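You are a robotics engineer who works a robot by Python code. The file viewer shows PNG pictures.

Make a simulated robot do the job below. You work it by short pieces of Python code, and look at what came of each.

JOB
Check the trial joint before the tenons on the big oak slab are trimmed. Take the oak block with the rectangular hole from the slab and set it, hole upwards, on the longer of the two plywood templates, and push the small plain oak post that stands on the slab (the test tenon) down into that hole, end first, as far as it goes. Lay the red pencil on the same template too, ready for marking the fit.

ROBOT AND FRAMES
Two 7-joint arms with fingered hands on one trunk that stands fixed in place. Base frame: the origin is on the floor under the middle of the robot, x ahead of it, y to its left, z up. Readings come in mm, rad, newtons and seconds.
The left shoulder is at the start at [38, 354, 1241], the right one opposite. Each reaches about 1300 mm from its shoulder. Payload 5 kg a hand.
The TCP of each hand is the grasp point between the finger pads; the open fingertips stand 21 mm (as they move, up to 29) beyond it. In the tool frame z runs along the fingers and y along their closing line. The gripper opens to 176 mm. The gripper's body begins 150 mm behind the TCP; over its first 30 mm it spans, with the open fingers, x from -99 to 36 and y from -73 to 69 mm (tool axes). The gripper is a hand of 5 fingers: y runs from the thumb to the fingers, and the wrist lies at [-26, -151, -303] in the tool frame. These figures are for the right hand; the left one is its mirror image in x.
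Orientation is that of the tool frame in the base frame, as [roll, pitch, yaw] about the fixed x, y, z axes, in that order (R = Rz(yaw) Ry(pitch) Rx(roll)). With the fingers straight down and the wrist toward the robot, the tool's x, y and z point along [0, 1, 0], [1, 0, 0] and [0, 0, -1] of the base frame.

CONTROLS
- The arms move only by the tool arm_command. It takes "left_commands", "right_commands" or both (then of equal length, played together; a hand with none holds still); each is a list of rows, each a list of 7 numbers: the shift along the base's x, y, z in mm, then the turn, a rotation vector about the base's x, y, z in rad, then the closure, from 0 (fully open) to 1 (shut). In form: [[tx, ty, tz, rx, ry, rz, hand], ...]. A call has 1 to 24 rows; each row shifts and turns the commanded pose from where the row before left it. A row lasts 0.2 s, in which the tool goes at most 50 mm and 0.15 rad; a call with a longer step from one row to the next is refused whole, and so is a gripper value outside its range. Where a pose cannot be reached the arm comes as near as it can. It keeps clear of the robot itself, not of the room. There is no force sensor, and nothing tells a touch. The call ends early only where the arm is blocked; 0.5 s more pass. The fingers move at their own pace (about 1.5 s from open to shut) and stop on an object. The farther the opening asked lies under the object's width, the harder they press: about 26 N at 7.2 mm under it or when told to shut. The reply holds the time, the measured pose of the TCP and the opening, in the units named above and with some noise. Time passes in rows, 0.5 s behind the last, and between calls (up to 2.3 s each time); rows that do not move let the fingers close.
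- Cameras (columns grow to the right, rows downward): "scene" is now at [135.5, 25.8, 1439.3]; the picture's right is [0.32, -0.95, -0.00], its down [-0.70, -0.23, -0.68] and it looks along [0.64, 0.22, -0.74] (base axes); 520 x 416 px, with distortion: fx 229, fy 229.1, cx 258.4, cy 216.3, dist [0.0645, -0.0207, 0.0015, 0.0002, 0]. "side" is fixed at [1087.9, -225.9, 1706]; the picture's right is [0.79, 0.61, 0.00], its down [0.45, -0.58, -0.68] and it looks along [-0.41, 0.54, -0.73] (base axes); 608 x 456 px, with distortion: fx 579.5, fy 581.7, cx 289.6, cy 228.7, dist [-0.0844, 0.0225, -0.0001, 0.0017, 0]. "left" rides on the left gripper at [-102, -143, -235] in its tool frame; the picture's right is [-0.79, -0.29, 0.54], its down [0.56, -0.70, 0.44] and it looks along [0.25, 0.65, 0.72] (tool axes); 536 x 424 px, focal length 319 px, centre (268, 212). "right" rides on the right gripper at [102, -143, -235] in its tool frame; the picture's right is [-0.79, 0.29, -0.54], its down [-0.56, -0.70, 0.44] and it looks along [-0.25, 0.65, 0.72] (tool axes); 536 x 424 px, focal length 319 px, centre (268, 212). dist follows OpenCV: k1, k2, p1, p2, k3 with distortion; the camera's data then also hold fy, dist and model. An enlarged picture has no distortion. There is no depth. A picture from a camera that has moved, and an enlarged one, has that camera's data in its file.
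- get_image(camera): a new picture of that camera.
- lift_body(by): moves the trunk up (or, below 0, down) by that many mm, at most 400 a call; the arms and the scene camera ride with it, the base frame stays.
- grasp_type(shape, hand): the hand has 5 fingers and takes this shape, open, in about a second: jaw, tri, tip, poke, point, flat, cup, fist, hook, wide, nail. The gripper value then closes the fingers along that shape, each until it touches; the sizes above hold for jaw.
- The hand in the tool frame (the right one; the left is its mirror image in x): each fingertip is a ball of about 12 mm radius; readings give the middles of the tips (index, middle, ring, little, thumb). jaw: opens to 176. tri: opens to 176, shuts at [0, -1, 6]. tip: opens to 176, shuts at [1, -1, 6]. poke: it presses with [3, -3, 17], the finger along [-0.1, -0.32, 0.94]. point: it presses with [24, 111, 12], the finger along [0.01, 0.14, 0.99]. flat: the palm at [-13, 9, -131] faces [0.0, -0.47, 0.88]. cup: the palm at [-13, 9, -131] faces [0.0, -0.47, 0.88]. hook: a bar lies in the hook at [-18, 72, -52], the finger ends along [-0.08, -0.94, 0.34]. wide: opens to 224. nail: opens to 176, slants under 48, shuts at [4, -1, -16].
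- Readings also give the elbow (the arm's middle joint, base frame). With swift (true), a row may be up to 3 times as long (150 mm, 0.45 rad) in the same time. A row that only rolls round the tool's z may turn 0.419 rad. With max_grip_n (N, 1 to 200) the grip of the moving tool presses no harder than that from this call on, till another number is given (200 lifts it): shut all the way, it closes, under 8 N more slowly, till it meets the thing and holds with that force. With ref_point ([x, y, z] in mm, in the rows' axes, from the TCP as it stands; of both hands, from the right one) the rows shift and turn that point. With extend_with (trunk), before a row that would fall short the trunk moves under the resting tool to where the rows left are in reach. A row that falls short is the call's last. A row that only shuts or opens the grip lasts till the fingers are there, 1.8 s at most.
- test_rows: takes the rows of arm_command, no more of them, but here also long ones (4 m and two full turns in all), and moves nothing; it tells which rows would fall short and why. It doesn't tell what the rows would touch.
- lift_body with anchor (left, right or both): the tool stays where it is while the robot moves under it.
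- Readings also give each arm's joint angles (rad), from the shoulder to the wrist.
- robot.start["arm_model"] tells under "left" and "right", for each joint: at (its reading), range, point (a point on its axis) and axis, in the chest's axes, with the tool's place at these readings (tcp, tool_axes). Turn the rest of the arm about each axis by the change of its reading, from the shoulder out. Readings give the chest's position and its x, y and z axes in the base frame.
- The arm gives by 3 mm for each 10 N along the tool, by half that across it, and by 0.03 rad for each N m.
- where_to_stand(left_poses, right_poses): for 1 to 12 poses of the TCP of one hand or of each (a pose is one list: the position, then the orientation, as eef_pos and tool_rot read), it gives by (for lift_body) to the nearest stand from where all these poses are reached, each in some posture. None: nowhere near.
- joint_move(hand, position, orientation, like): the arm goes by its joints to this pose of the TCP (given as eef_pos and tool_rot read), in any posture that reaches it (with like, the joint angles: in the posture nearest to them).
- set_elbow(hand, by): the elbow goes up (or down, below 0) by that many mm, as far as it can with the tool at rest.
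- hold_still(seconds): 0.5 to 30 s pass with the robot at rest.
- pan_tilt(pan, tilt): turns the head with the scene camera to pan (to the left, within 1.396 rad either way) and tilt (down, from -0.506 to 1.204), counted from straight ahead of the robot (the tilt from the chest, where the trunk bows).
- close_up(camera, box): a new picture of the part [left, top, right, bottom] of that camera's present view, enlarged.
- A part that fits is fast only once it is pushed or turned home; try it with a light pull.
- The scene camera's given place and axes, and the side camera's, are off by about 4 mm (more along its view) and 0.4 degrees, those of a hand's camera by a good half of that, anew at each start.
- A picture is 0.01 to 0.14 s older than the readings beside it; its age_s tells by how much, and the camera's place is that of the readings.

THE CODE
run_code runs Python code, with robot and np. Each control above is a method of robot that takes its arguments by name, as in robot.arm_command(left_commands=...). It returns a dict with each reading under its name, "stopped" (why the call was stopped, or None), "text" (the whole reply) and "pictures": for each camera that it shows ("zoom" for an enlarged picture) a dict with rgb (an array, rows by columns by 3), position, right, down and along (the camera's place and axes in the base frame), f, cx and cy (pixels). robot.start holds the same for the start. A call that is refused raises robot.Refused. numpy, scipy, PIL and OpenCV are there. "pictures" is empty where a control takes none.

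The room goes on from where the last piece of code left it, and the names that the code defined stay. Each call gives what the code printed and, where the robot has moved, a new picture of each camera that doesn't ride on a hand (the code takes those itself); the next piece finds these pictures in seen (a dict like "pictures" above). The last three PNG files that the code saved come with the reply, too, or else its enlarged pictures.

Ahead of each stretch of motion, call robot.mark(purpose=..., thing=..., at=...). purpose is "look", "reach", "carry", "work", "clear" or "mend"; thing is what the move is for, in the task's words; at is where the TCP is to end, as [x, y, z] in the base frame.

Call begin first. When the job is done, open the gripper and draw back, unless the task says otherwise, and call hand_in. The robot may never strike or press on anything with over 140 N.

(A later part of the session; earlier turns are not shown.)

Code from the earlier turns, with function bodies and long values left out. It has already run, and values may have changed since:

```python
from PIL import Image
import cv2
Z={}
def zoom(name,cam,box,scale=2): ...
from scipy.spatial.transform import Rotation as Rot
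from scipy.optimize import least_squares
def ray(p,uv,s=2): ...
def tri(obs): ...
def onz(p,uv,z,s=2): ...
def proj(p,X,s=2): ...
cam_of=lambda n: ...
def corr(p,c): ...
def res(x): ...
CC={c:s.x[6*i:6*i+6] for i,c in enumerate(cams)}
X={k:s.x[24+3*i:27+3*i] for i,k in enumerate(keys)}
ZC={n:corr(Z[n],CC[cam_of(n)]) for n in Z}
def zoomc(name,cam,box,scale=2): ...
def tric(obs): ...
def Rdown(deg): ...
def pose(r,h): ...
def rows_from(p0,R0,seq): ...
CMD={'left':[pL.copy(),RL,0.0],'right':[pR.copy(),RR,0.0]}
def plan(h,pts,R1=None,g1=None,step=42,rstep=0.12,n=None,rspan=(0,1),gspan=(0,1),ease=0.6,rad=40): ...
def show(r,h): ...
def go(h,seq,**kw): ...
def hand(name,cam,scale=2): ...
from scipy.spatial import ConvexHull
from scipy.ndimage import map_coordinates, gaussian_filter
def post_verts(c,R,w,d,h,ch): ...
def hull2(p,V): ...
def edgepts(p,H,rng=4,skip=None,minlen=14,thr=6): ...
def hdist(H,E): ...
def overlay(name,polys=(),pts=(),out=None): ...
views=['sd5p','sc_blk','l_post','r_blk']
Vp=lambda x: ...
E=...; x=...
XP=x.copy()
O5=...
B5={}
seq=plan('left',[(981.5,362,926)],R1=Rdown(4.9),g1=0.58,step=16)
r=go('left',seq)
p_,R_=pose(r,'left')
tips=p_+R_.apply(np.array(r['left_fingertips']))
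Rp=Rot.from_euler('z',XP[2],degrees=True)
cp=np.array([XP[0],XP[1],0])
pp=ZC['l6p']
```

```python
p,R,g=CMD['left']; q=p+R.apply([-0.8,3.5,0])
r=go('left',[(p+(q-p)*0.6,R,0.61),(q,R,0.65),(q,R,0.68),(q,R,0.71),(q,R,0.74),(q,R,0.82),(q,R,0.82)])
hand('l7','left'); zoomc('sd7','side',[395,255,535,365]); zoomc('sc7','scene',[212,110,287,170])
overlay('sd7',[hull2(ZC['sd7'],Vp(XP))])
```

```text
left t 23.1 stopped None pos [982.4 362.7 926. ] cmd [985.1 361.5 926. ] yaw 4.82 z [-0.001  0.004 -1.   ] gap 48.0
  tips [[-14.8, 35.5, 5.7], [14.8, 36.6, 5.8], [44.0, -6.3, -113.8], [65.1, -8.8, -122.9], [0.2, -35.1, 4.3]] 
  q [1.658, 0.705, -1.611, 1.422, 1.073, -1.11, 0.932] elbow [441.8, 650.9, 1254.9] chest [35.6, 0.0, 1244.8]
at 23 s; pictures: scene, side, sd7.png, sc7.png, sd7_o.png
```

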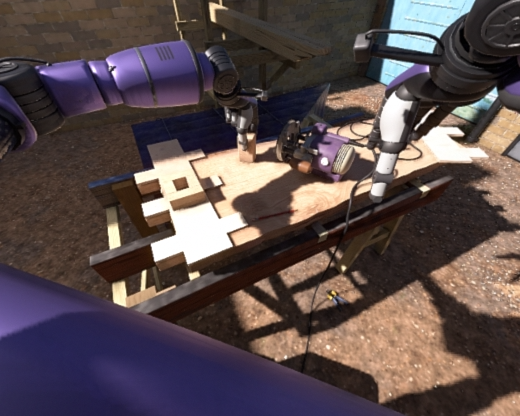

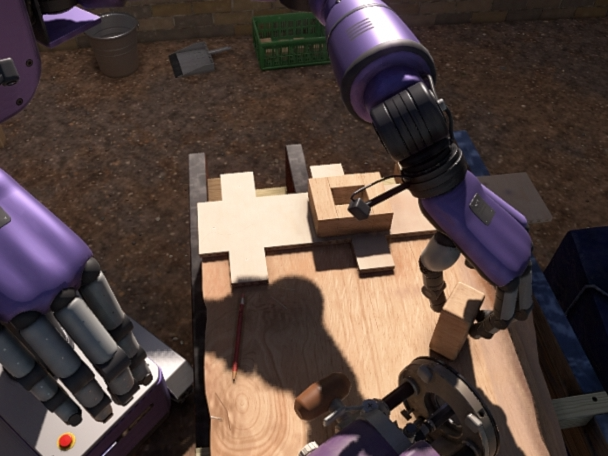

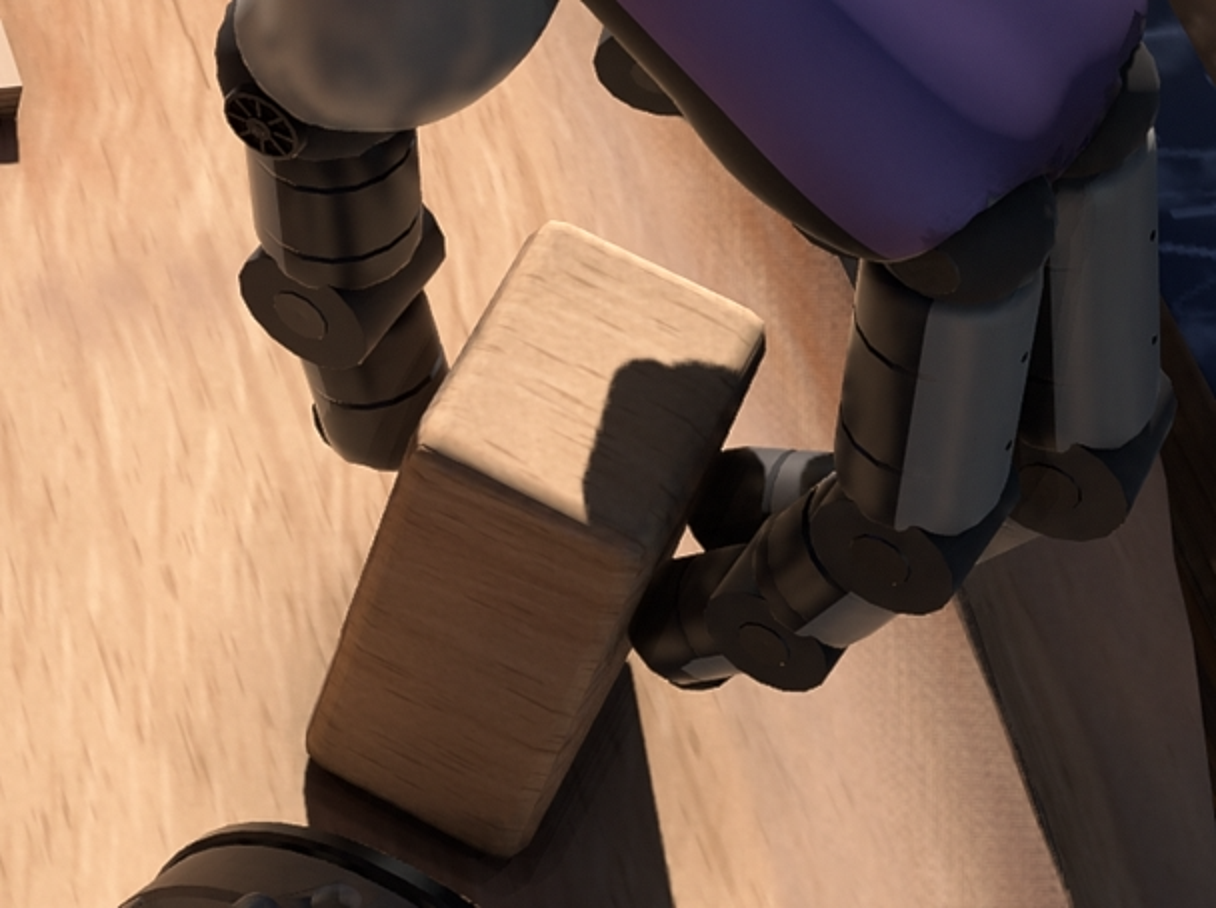

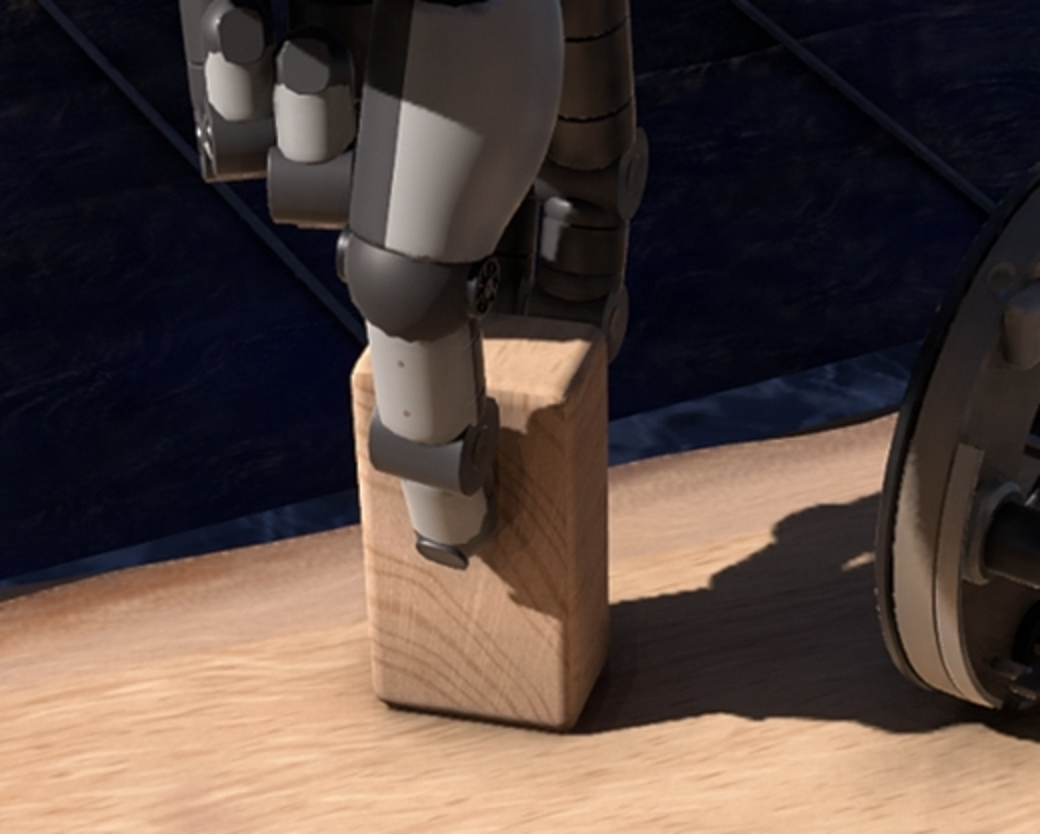

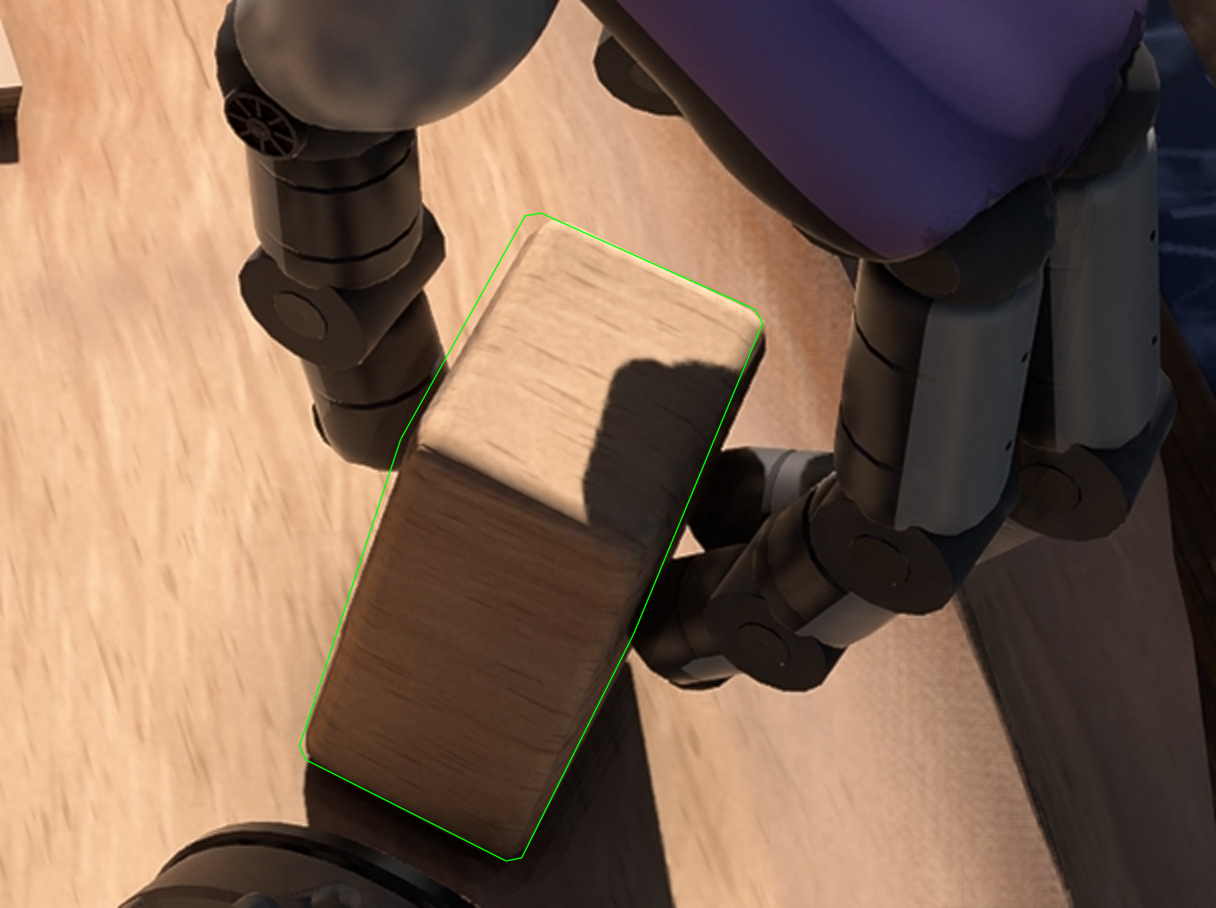

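```python
robot.mark(purpose='carry',thing='small plain oak post (test tenon)',at=[677,504,998])
p,R,g=CMD['left']
seq=plan('left',[(p[0]-3,p[1]+1,1000),(690,498,1025),(677,504,998)],R1=Rdown(-44.8),rspan=(0.1,0.85),rad=50,step=36,rstep=0.1)
print(len(seq))
r=go('left',seq)
hand('l8','left'); zoomc('sd8','side',[285,115,425,245]); zoomc('sc8','scene',[135,135,225,215])
```

```text
16
left t 26.7 stopped None pos [674.1 503.1 998.9] cmd [677. 504. 998.] yaw -45.02 z [ 0.003 -0.002 -1.   ] gap 47.1
  tips [[-14.8, 35.2, 6.2], [16.2, 36.1, 6.5], [44.0, -6.3, -113.8], [65.1, -8.8, -122.9], [0.3, -34.8, 4.3]] 
  q [1.655, 1.398, -1.45, 1.951, 1.773, -1.052, -0.26] elbow [159.1, 842.2, 1249.7] chest [35.6, 0.2, 1244.5]
at 27 s; pictures: scene, side, l8.png, sd8.png, sc8.png
```

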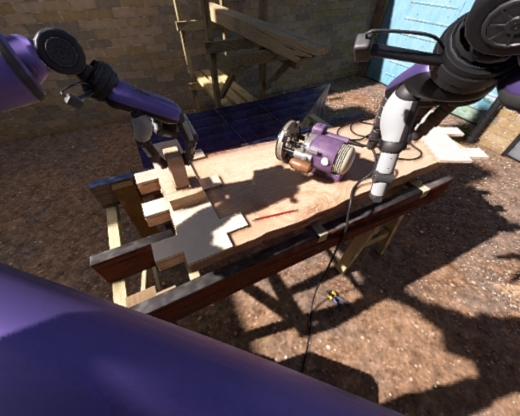

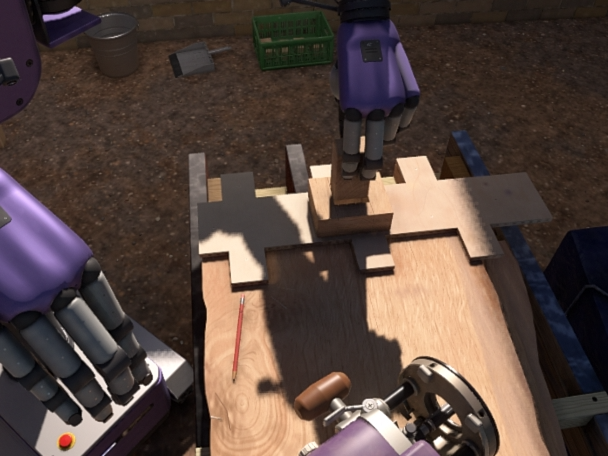

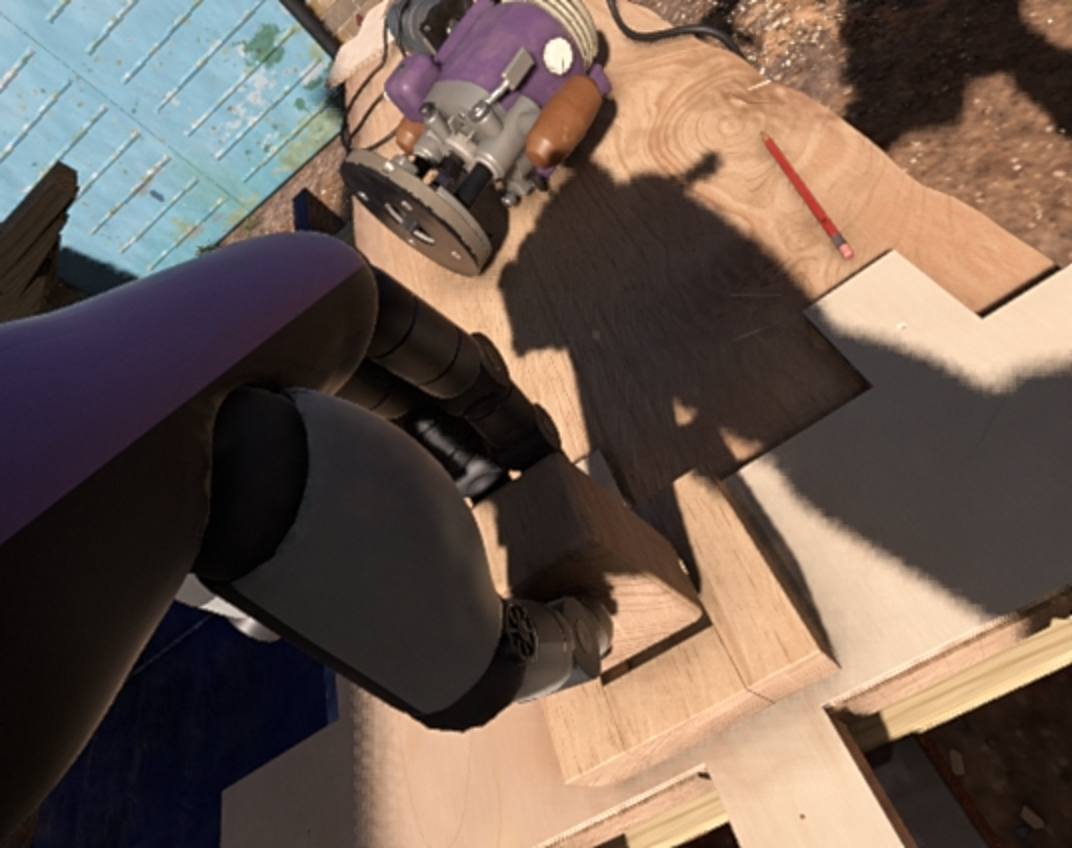

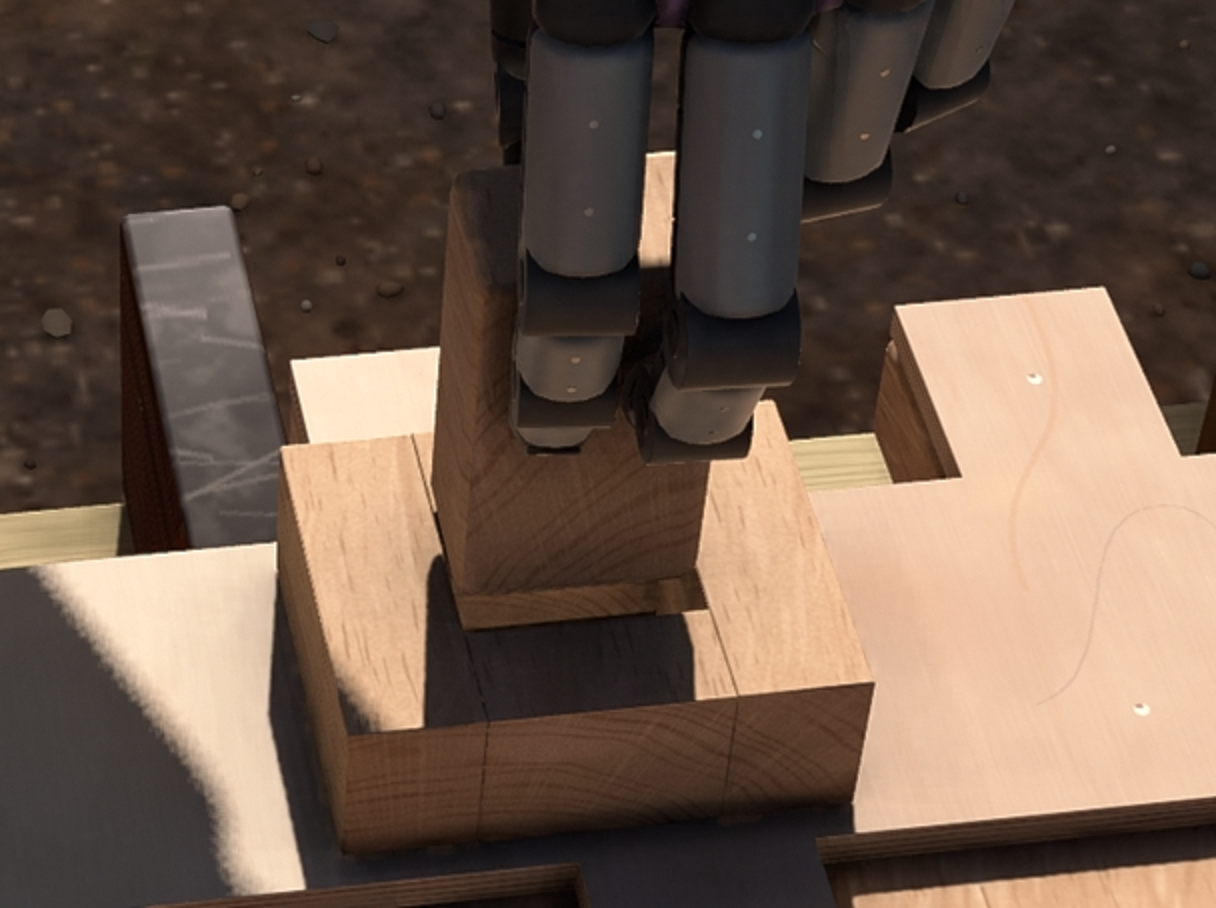

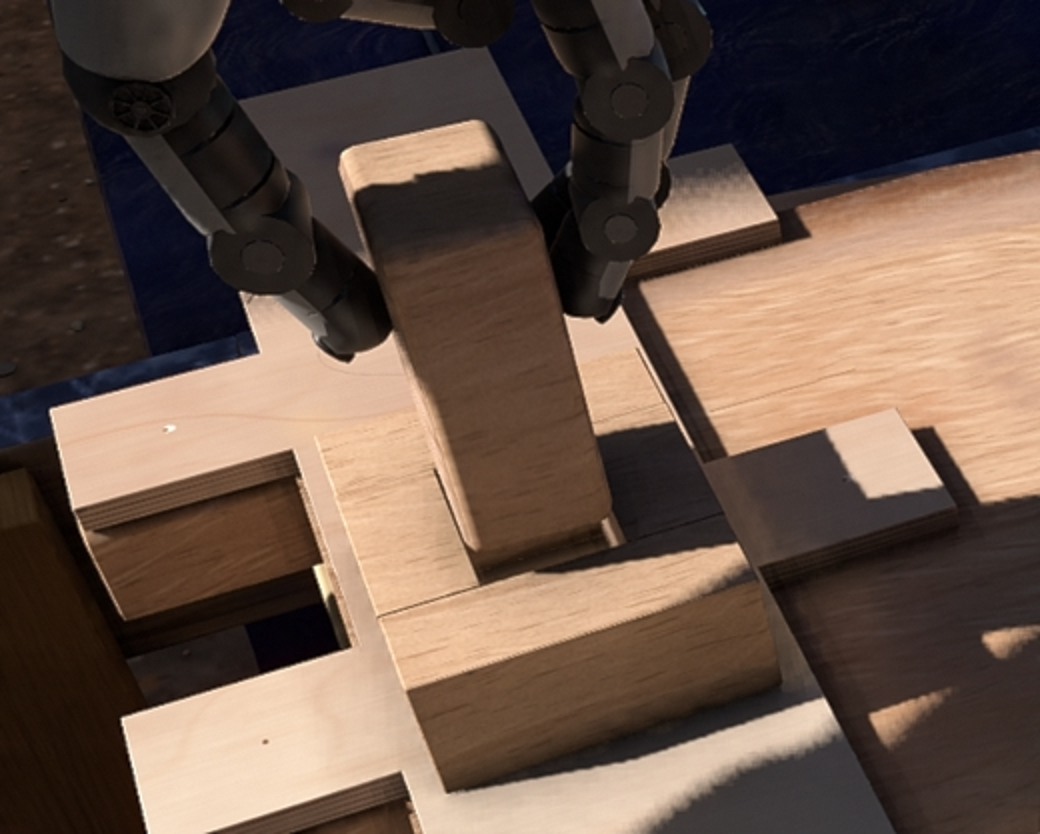

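```python
zoomc('l8z','left',[225,215,435,400]); zoomc('sd8z','side',[296,140,408,240]); zoomc('sc8z','scene',[140,140,225,215])
```

```text
at 27 s; pictures: l8z.png, sd8z.png, sc8z.png
```

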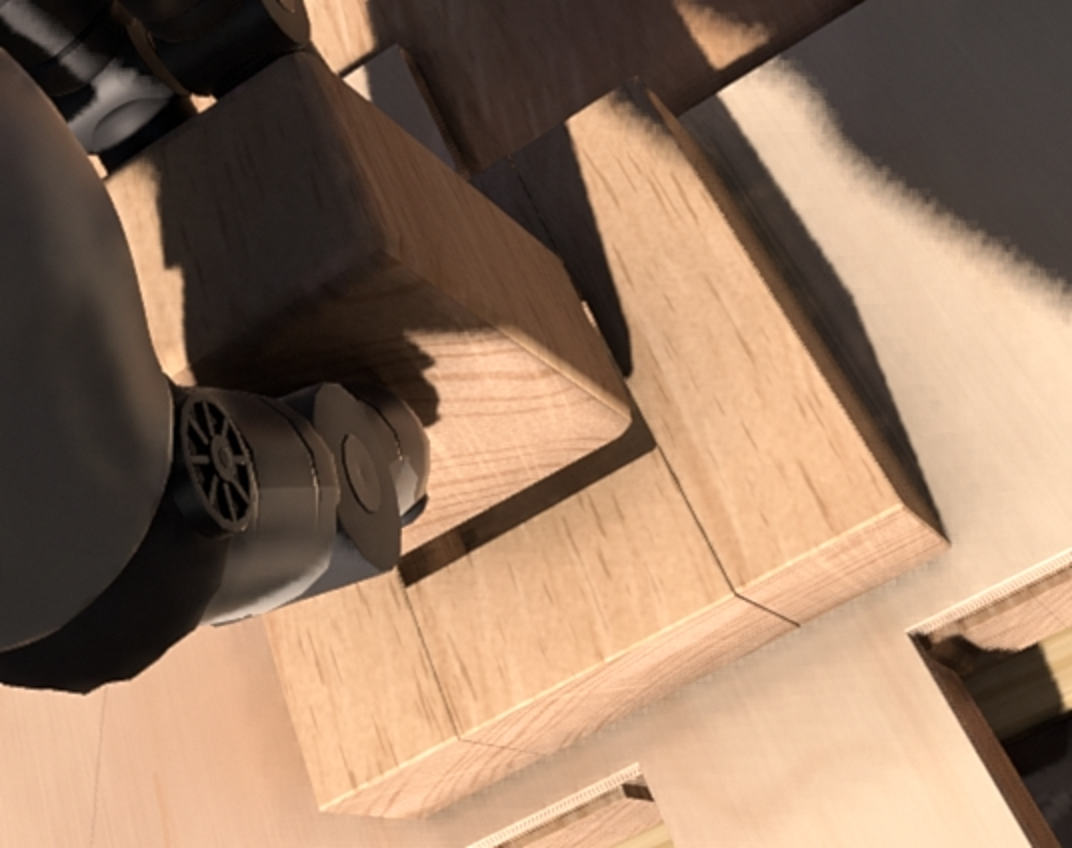

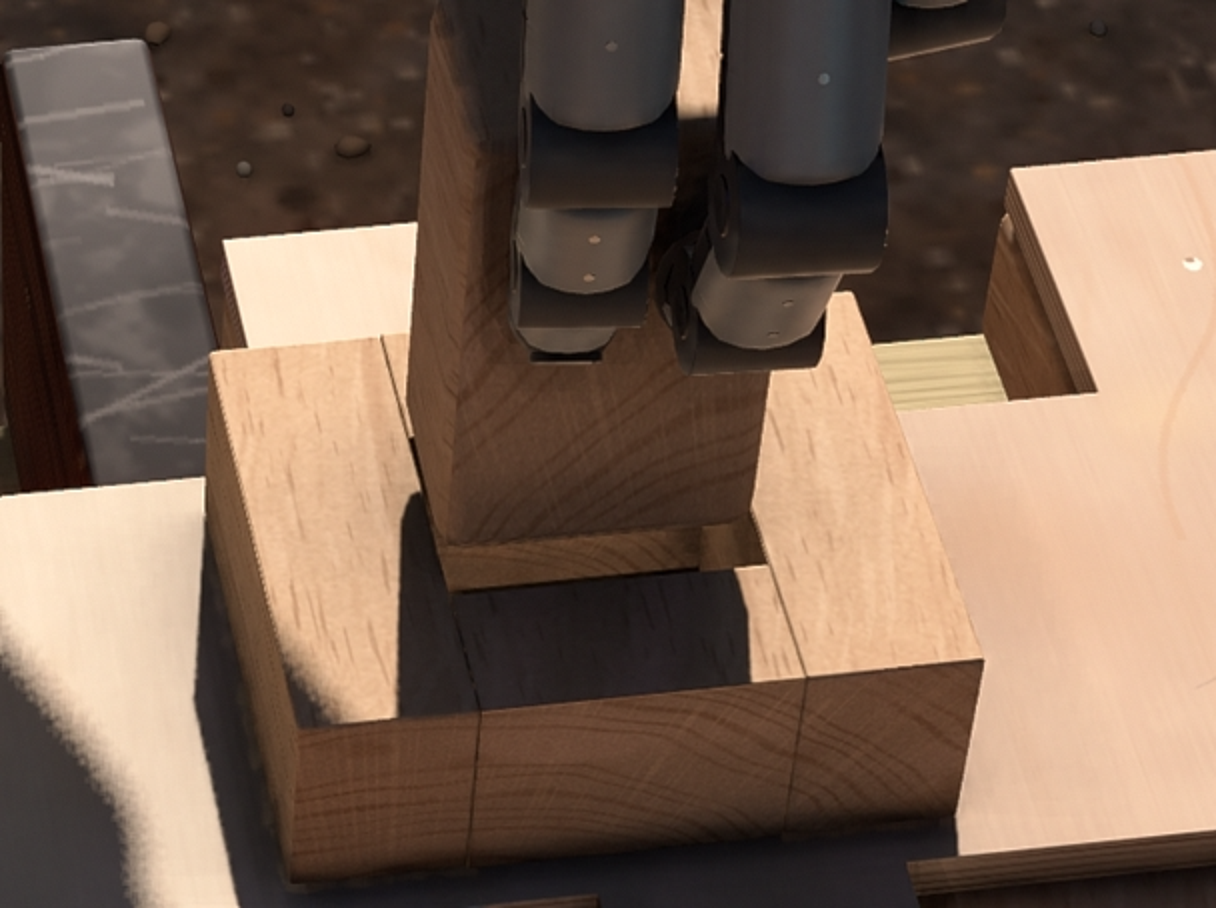

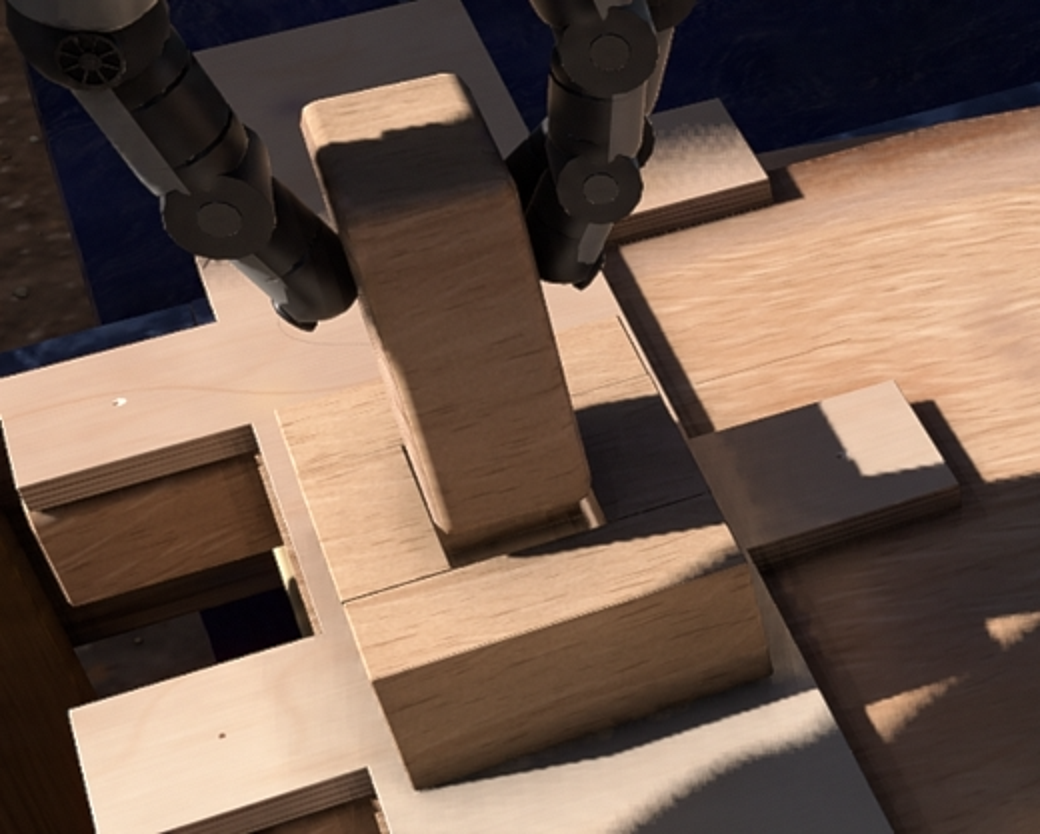

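```python
HC=np.array([672.8,505.8,899.5]); HY=45.2; RB=Rot.from_euler('z',HY,degrees=True)
def blockpts():
    L,W,l,w=74.25,59.1,35.0,25.2
    d={'A':(-L,W,0),'B':(-L,-W,0),'C':(L,-W,0),'D':(L,W,0),'a':(-l,w,0),'b':(-l,-w,0),'c':(l,-w,0),'d':(l,w,0),
       'A0':(-L,W,-48),'B0':(-L,-W,-48),'C0':(L,-W,-48),'D0':(L,W,-48),'sa':(-l,W,0),'sb':(-l,-W,0),'sc':(l,-W,0),'sd':(l,W,0)}
    return {k:HC+RB.apply(v) for k,v in d.items()}
BP=blockpts(); LM=dict(X); LM.update(BP)
def register(name,obs,also=()):
    p=ZC[name]
    def f(c):
        q=corr(p,c)
        return np.r_[np.concatenate([(proj(q,LM[k])[0]-uv)/(1.2 if k in BP else 4) for k,uv in obs.items()]),c[:3]/2,c[3:]/0.005]
    s=least_squares(f,np.zeros(6),x_scale=[1,1,1,.002,.002,.002])
    print(name,s.x,{k:(proj(corr(p,s.x),LM[k])[0]-uv).round(1).tolist() for k,uv in obs.items()})
    for n in (name,*also): ZC[n]=corr(ZC[n],s.x)
register('sd8z',dict(A=(210,353),B=(298,729),C=(984,659),D=(852,291),a=(411,437),b=(452,592),c=(769,566),sa=(381,336),sb=(481,711),sc=(806,677),t18=(1098,392),t17=(1011,170),t21=(222,241)),['sd8'])
register('sc8z',dict(A=(372,681),B=(747,562),C=(618,316),D=(275,410),a=(451,569),b=(607,525),d=(402,446),sa=(343,602),A0=(414,789),B0=(772,674),t18=(252,423),t19=(316,635),t22=(368,767),t20=(69,711)),['sc8'])
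register('l8z',dict(A=(902,503),B=(637,76),D=(320,809),a=(657,447),d=(406,587),sa=(736,593),sd=(459,737),A0=(949,544),t22=(907,632),t19=(638,763)),['l8'])
RH=Rot.from_euler('z',HY-90,degrees=True)
def Vq(x,dims=None):
    w,d,h,ch=dims if dims is not None else XP[3:]
    R=RB*Rot.from_rotvec(np.radians(x[3:6]))*RB.inv()*RH
    return post_verts(HC+RB.apply(x[:3])+R.apply([0,0,h/2]),R,w,d,h,ch)
x8=np.array([0,0,14,0,0,0.])
for n in ['sd8','sc8z','l8z']: overlay(n,[hull2(ZC[n],Vq(x8))])
```

```text
sd8z [-2.072  1.654 -1.582 -0.001  0.    -0.001] {'A': [1.2, -0.9], 'B': [0.5, -1.3], 'C': [0.3, -0.7], 'D': [0.8, 0.4], 'a': [-1.8, 0.8], 'b': [-0.5, 4.8], 'c': [-0.5, -0.6], 'sa': [1.2, -0.1], 'sb': [0.4, -1.8], 'sc': [-1.4, -0.5], 't18': [-2.0, -1.1], 't17': [-1.4, -1.7], 't21': [2.2, 1.7]}
sc8z [-0.806  1.955 -2.339 -0.    -0.     0.   ] {'A': [-1.3, -0.6], 'B': [-1.2, 1.7], 'C': [-0.9, -0.7], 'D': [0.4, -0.3], 'a': [0.6, 1.4], 'b': [0.5, -1.5], 'd': [-0.0, 0.3], 'sa': [0.5, 1.0], 'A0': [0.0, 0.7], 'B0': [-0.3, -0.7], 't18': [3.5, -2.5], 't19': [6.6, -5.1], 't22': [4.5, -2.5], 't20': [4.0, -4.8]}
l8z [-1.609  0.389 -3.569 -0.     0.003 -0.002] {'A': [0.5, 1.7], 'B': [-1.2, 0.1], 'D': [-0.9, 0.2], 'a': [1.9, -0.3], 'd': [-0.0, 1.1], 'sa': [-1.4, -0.7], 'sd': [1.4, -1.5], 'A0': [0.3, 0.8], 't22': [-2.4, -12.6], 't19': [-3.2, -2.1]}
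at 27 s; pictures: sd8_o.png, sc8z_o.png, l8z_o.png
```

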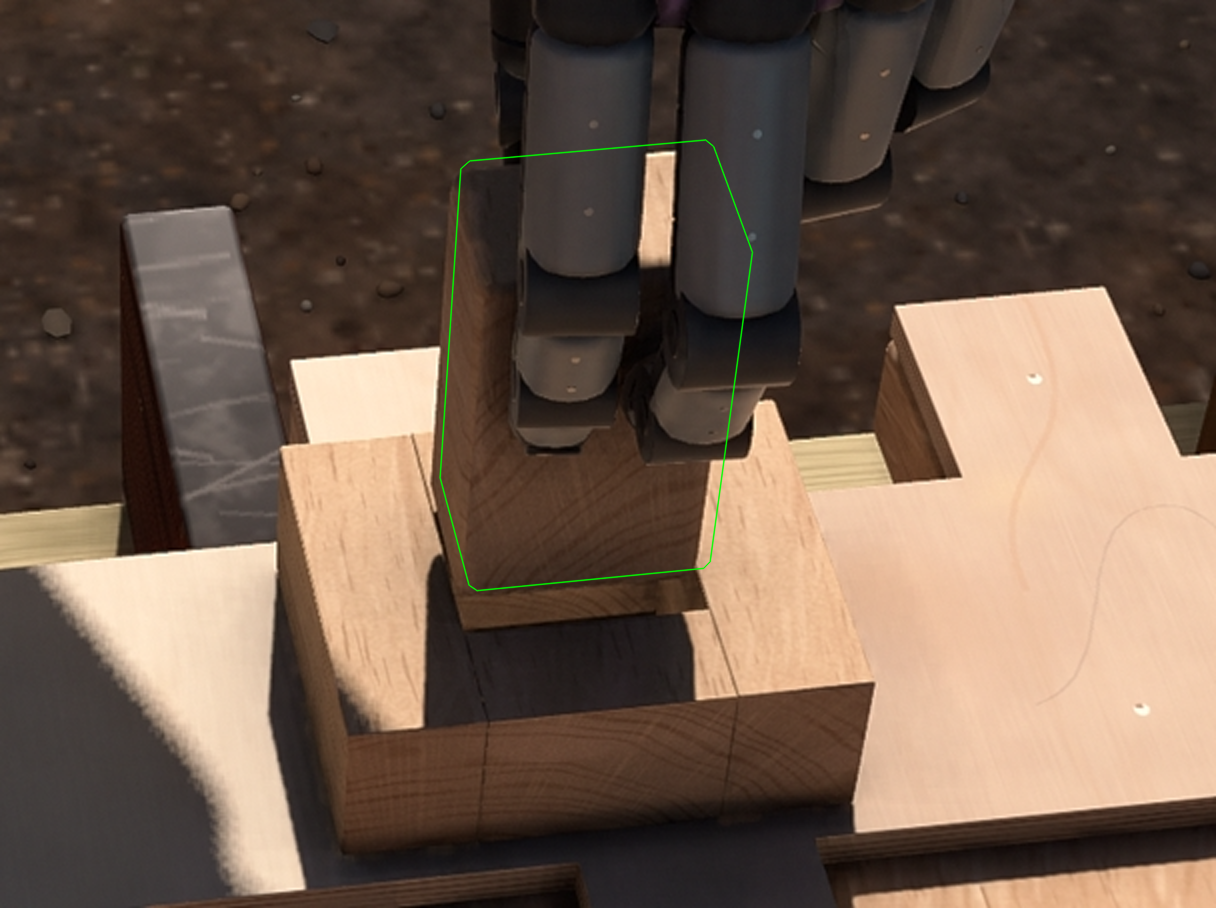

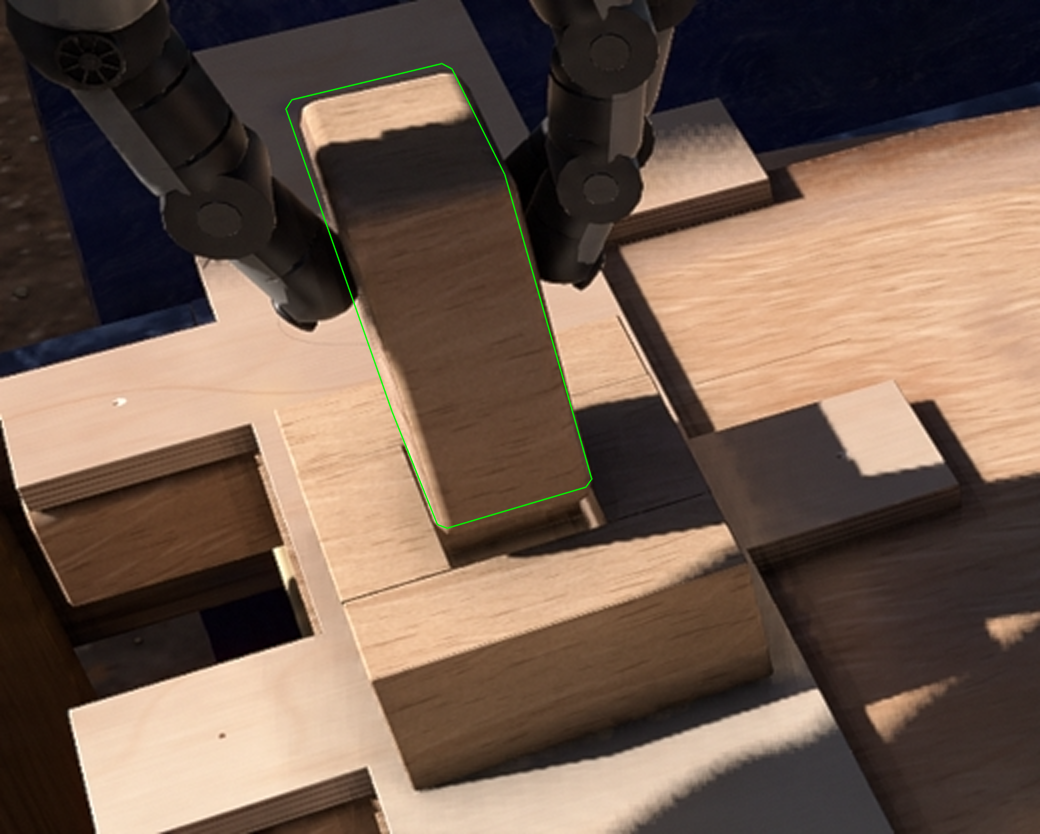

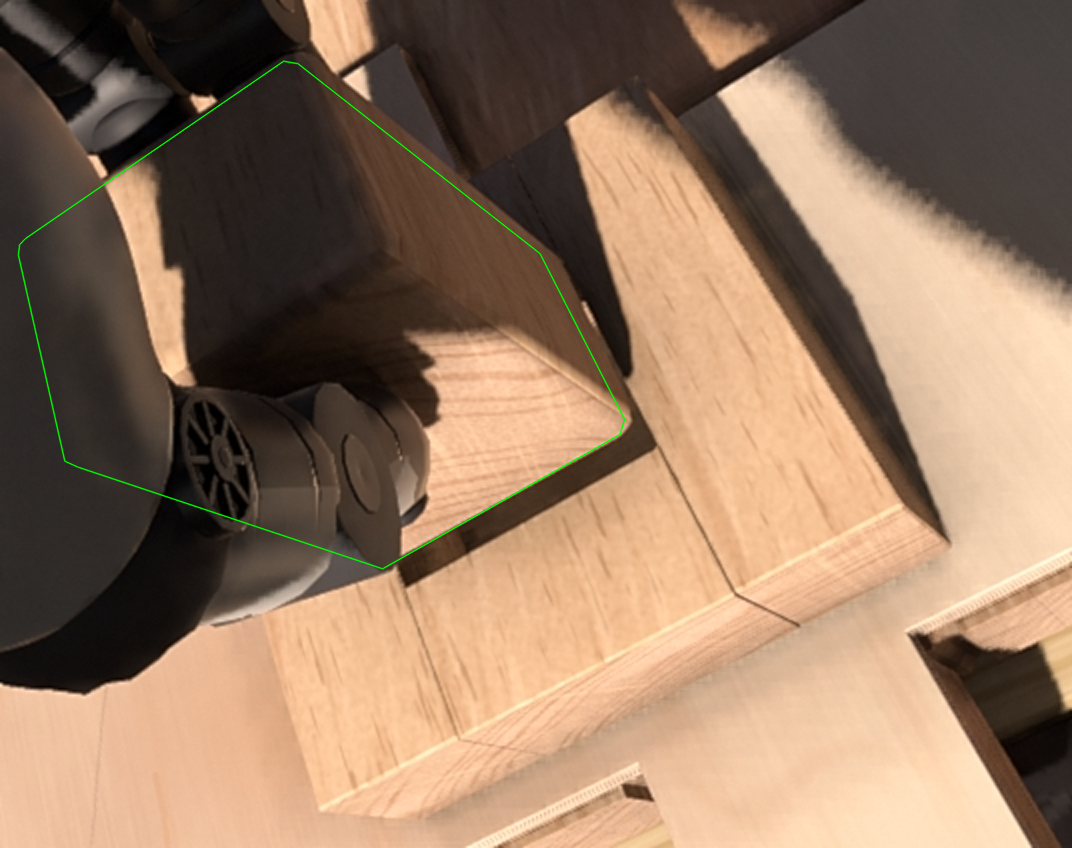

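```python
def segpts(p,segs,rng=2.5,thr=2):
    im=gaussian_filter(p['rgb'].astype(float),(0.7,0.7,0)); out=[]
    for a,b in segs:
        a=np.array(a)/2;b=np.array(b)/2;L=np.linalg.norm(b-a);t=(b-a)/L;n=np.array([t[1],-t[0]])
        for s_ in np.arange(0,L+.1,4):
            o=np.arange(-rng,rng+.01,.2); pts=a+t*s_+o[:,None]*n
            v=np.stack([map_coordinates(im[...,c],[pts[:,1]-.5,pts[:,0]-.5],order=3,prefilter=False) for c in range(3)],1)
            g=np.linalg.norm(np.gradient(v,.2,axis=0),axis=1); i=g.argmax()
            if g[i]>thr and 0<i<len(o)-1: out.append(pts[i])
    return np.array(out)
SEG={'sd8':[((448,210),(433,470)),((468,171),(515,167)),((650,154),(670,152)),((710,470),(698,555)),((480,594),(685,575))],
'sc8z':[((318,100),(435,73)),((305,135),(335,225)),((360,310),(395,420)),((462,85),(505,165)),((545,295),(588,470)),((458,531),(578,497))],
'l8z':[((115,175),(285,60)),((325,62),(550,250)),((570,275),(625,390)),((410,552),(615,438))]}
E={n:segpts(ZC[n],s_) for n,s_ in SEG.items()}
for views in [list(E),['sd8','sc8z'],['sd8','l8z'],['sc8z','l8z']]:
    f=lambda x: np.concatenate([hdist(hull2(ZC[n],Vq(x)),E[n]) for n in views])
    s_=least_squares(f,x8+[-2,0,0,0,0,0],loss='soft_l1',f_scale=0.5); print(views,s_.x.round(2),np.median(abs(s_.fun)))
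views=list(E)
f=lambda x: np.r_[np.concatenate([hdist(hull2(ZC[n],Vq(x[:6],x[6:])),E[n]) for n in views]),(x[6:]-XP[3:])/0.7]
s_=least_squares(f,np.r_[x8+[-2,0,0,0,0,0],XP[3:]],loss='soft_l1',f_scale=0.5); print(s_.x.round(2),np.median(abs(s_.fun)))
xf=s_.x
for n in views: overlay(n,[hull2(ZC[n],Vq(xf[:6],xf[6:]))],E[n])
```

```text
['sd8', 'sc8z', 'l8z'] [-3.26 -0.23 12.64  0.95  0.58 -0.56] 0.6039782541891698
['sd8', 'sc8z'] [-2.91 -0.17 12.54  0.99 -0.14 -0.98] 0.4492382265688235
['sd8', 'l8z'] [-3.25 -0.37 12.32  1.03  0.54  0.29] 0.6978257677523563
['sc8z', 'l8z'] [-3.42 -0.08 12.9   1.05  0.82 -0.75] 0.3928526554613665
[ -3.33   0.01  11.12   1.23   0.11   0.25  68.07  48.03 119.32   2.94] 0.42061920645334894
at 27 s; pictures: sd8_o.png, sc8z_o.png, l8z_o.png
```

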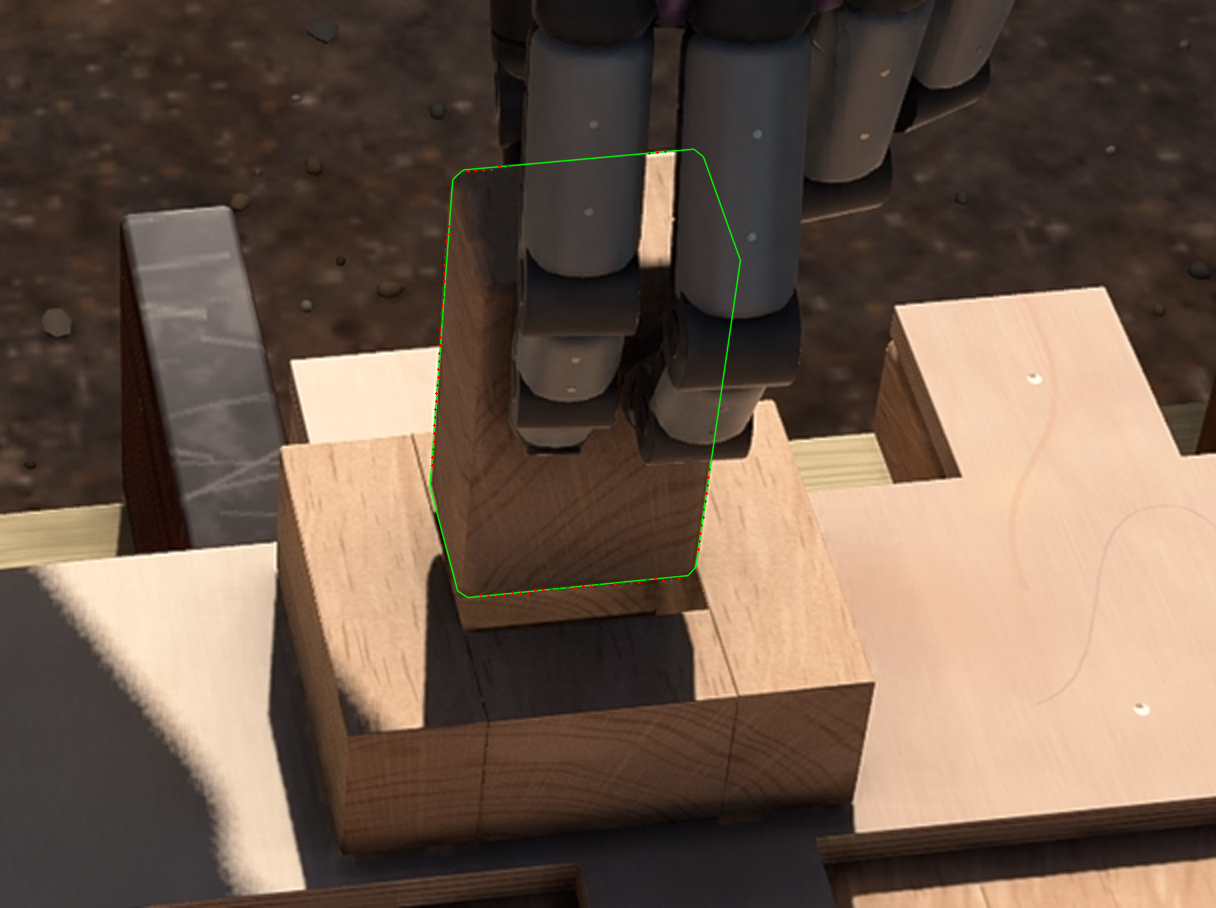

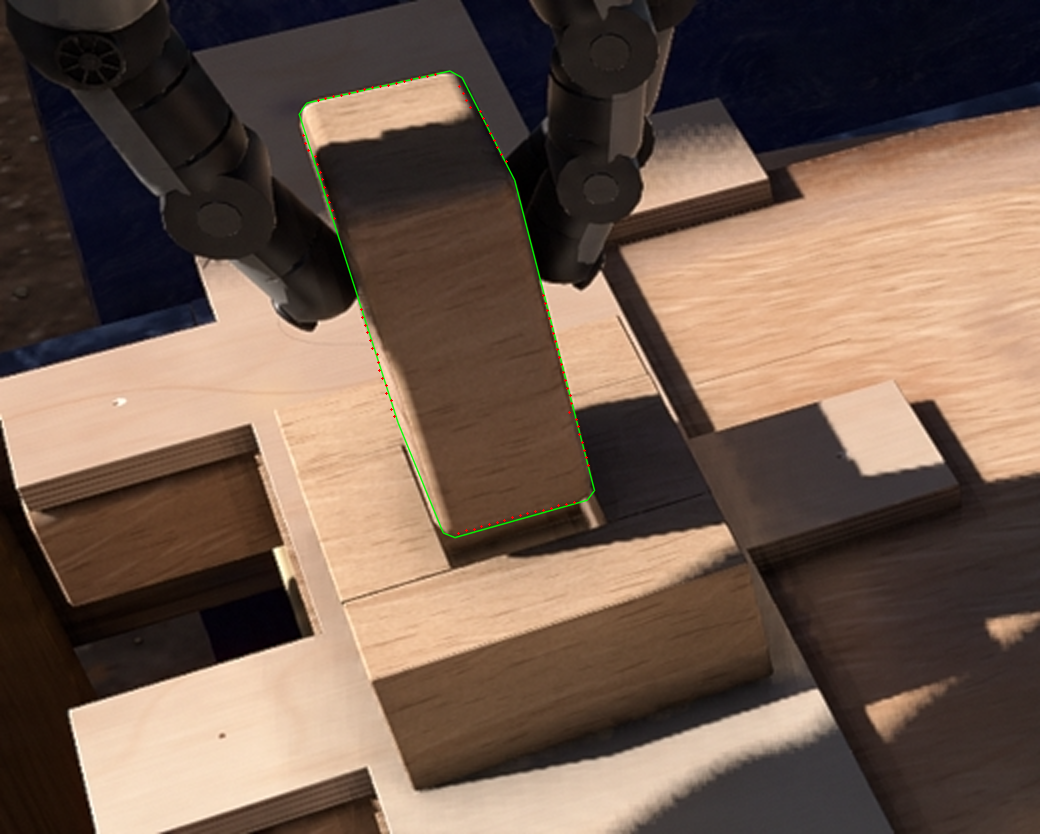

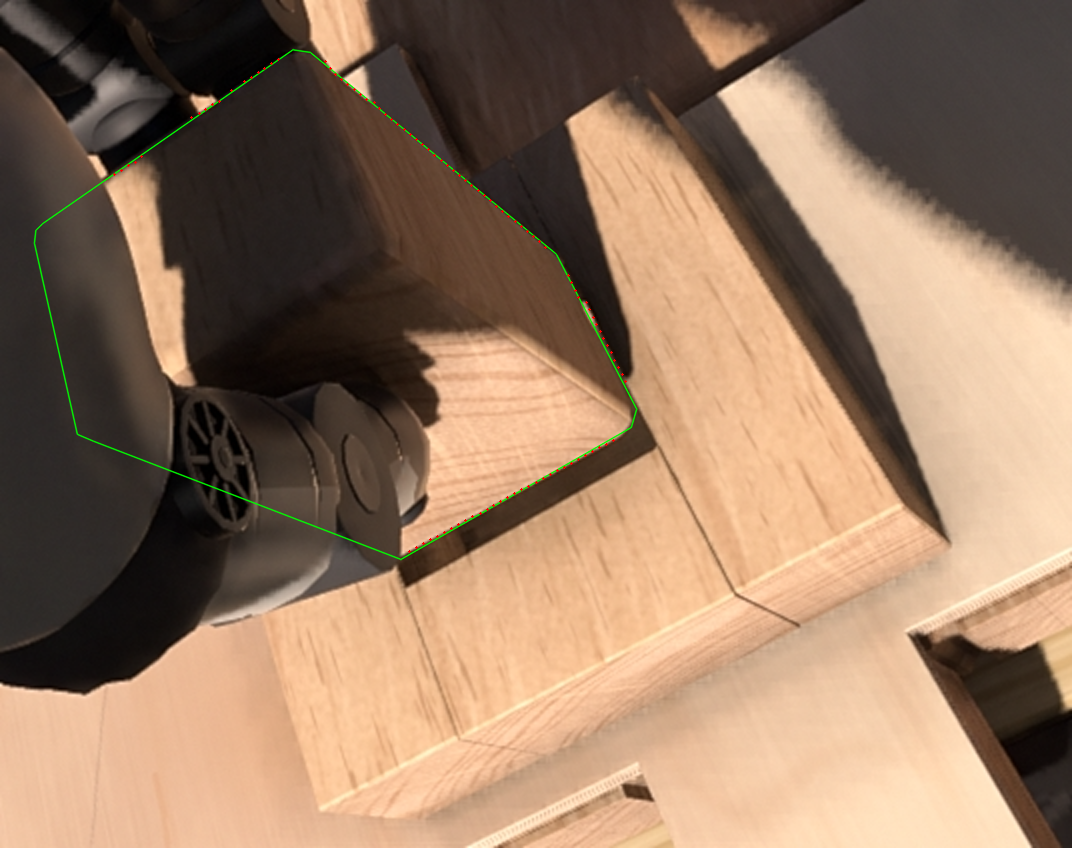

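```python
robot.mark(purpose='work',thing='push the test tenon into the hole of the oak block',at=[678,507,934])
p,R,g=CMD['left']
dR=RB*Rot.from_rotvec(np.radians([-1.05,-0.2,0.3]))*RB.inv()
bot=p+np.array([0,0,-85.])
q=bot+dR.apply(p-bot)+RB.apply([3.1,0.15,-9])
print(q)
seq=plan('left',[q],R1=dR*R,n=3)
r=go('left',seq)
zoomc('l9z','left',[225,215,435,400]); zoomc('sd9','side',[285,115,425,245]); zoomc('sc9z','scene',[140,140,225,215])
```

```text
[677.761 507.189 988.985]
left t 27.7 stopped None pos [674.2 507.4 989.8] cmd [677.8 507.2 989. ] yaw -44.4 z [ 0.017 -0.01  -1.   ] gap 47.1
  tips [[-14.8, 35.2, 6.2], [16.2, 36.1, 6.5], [44.0, -6.3, -113.8], [65.1, -8.8, -122.9], [0.3, -34.8, 4.3]] 
  q [1.635, 1.414, -1.454, 1.958, 1.766, -1.016, -0.269] elbow [150.4, 840.1, 1246.1] chest [34.5, 0.5, 1244.9]
at 28 s; pictures: scene, side, l9z.png, sd9.png, sc9z.png
```

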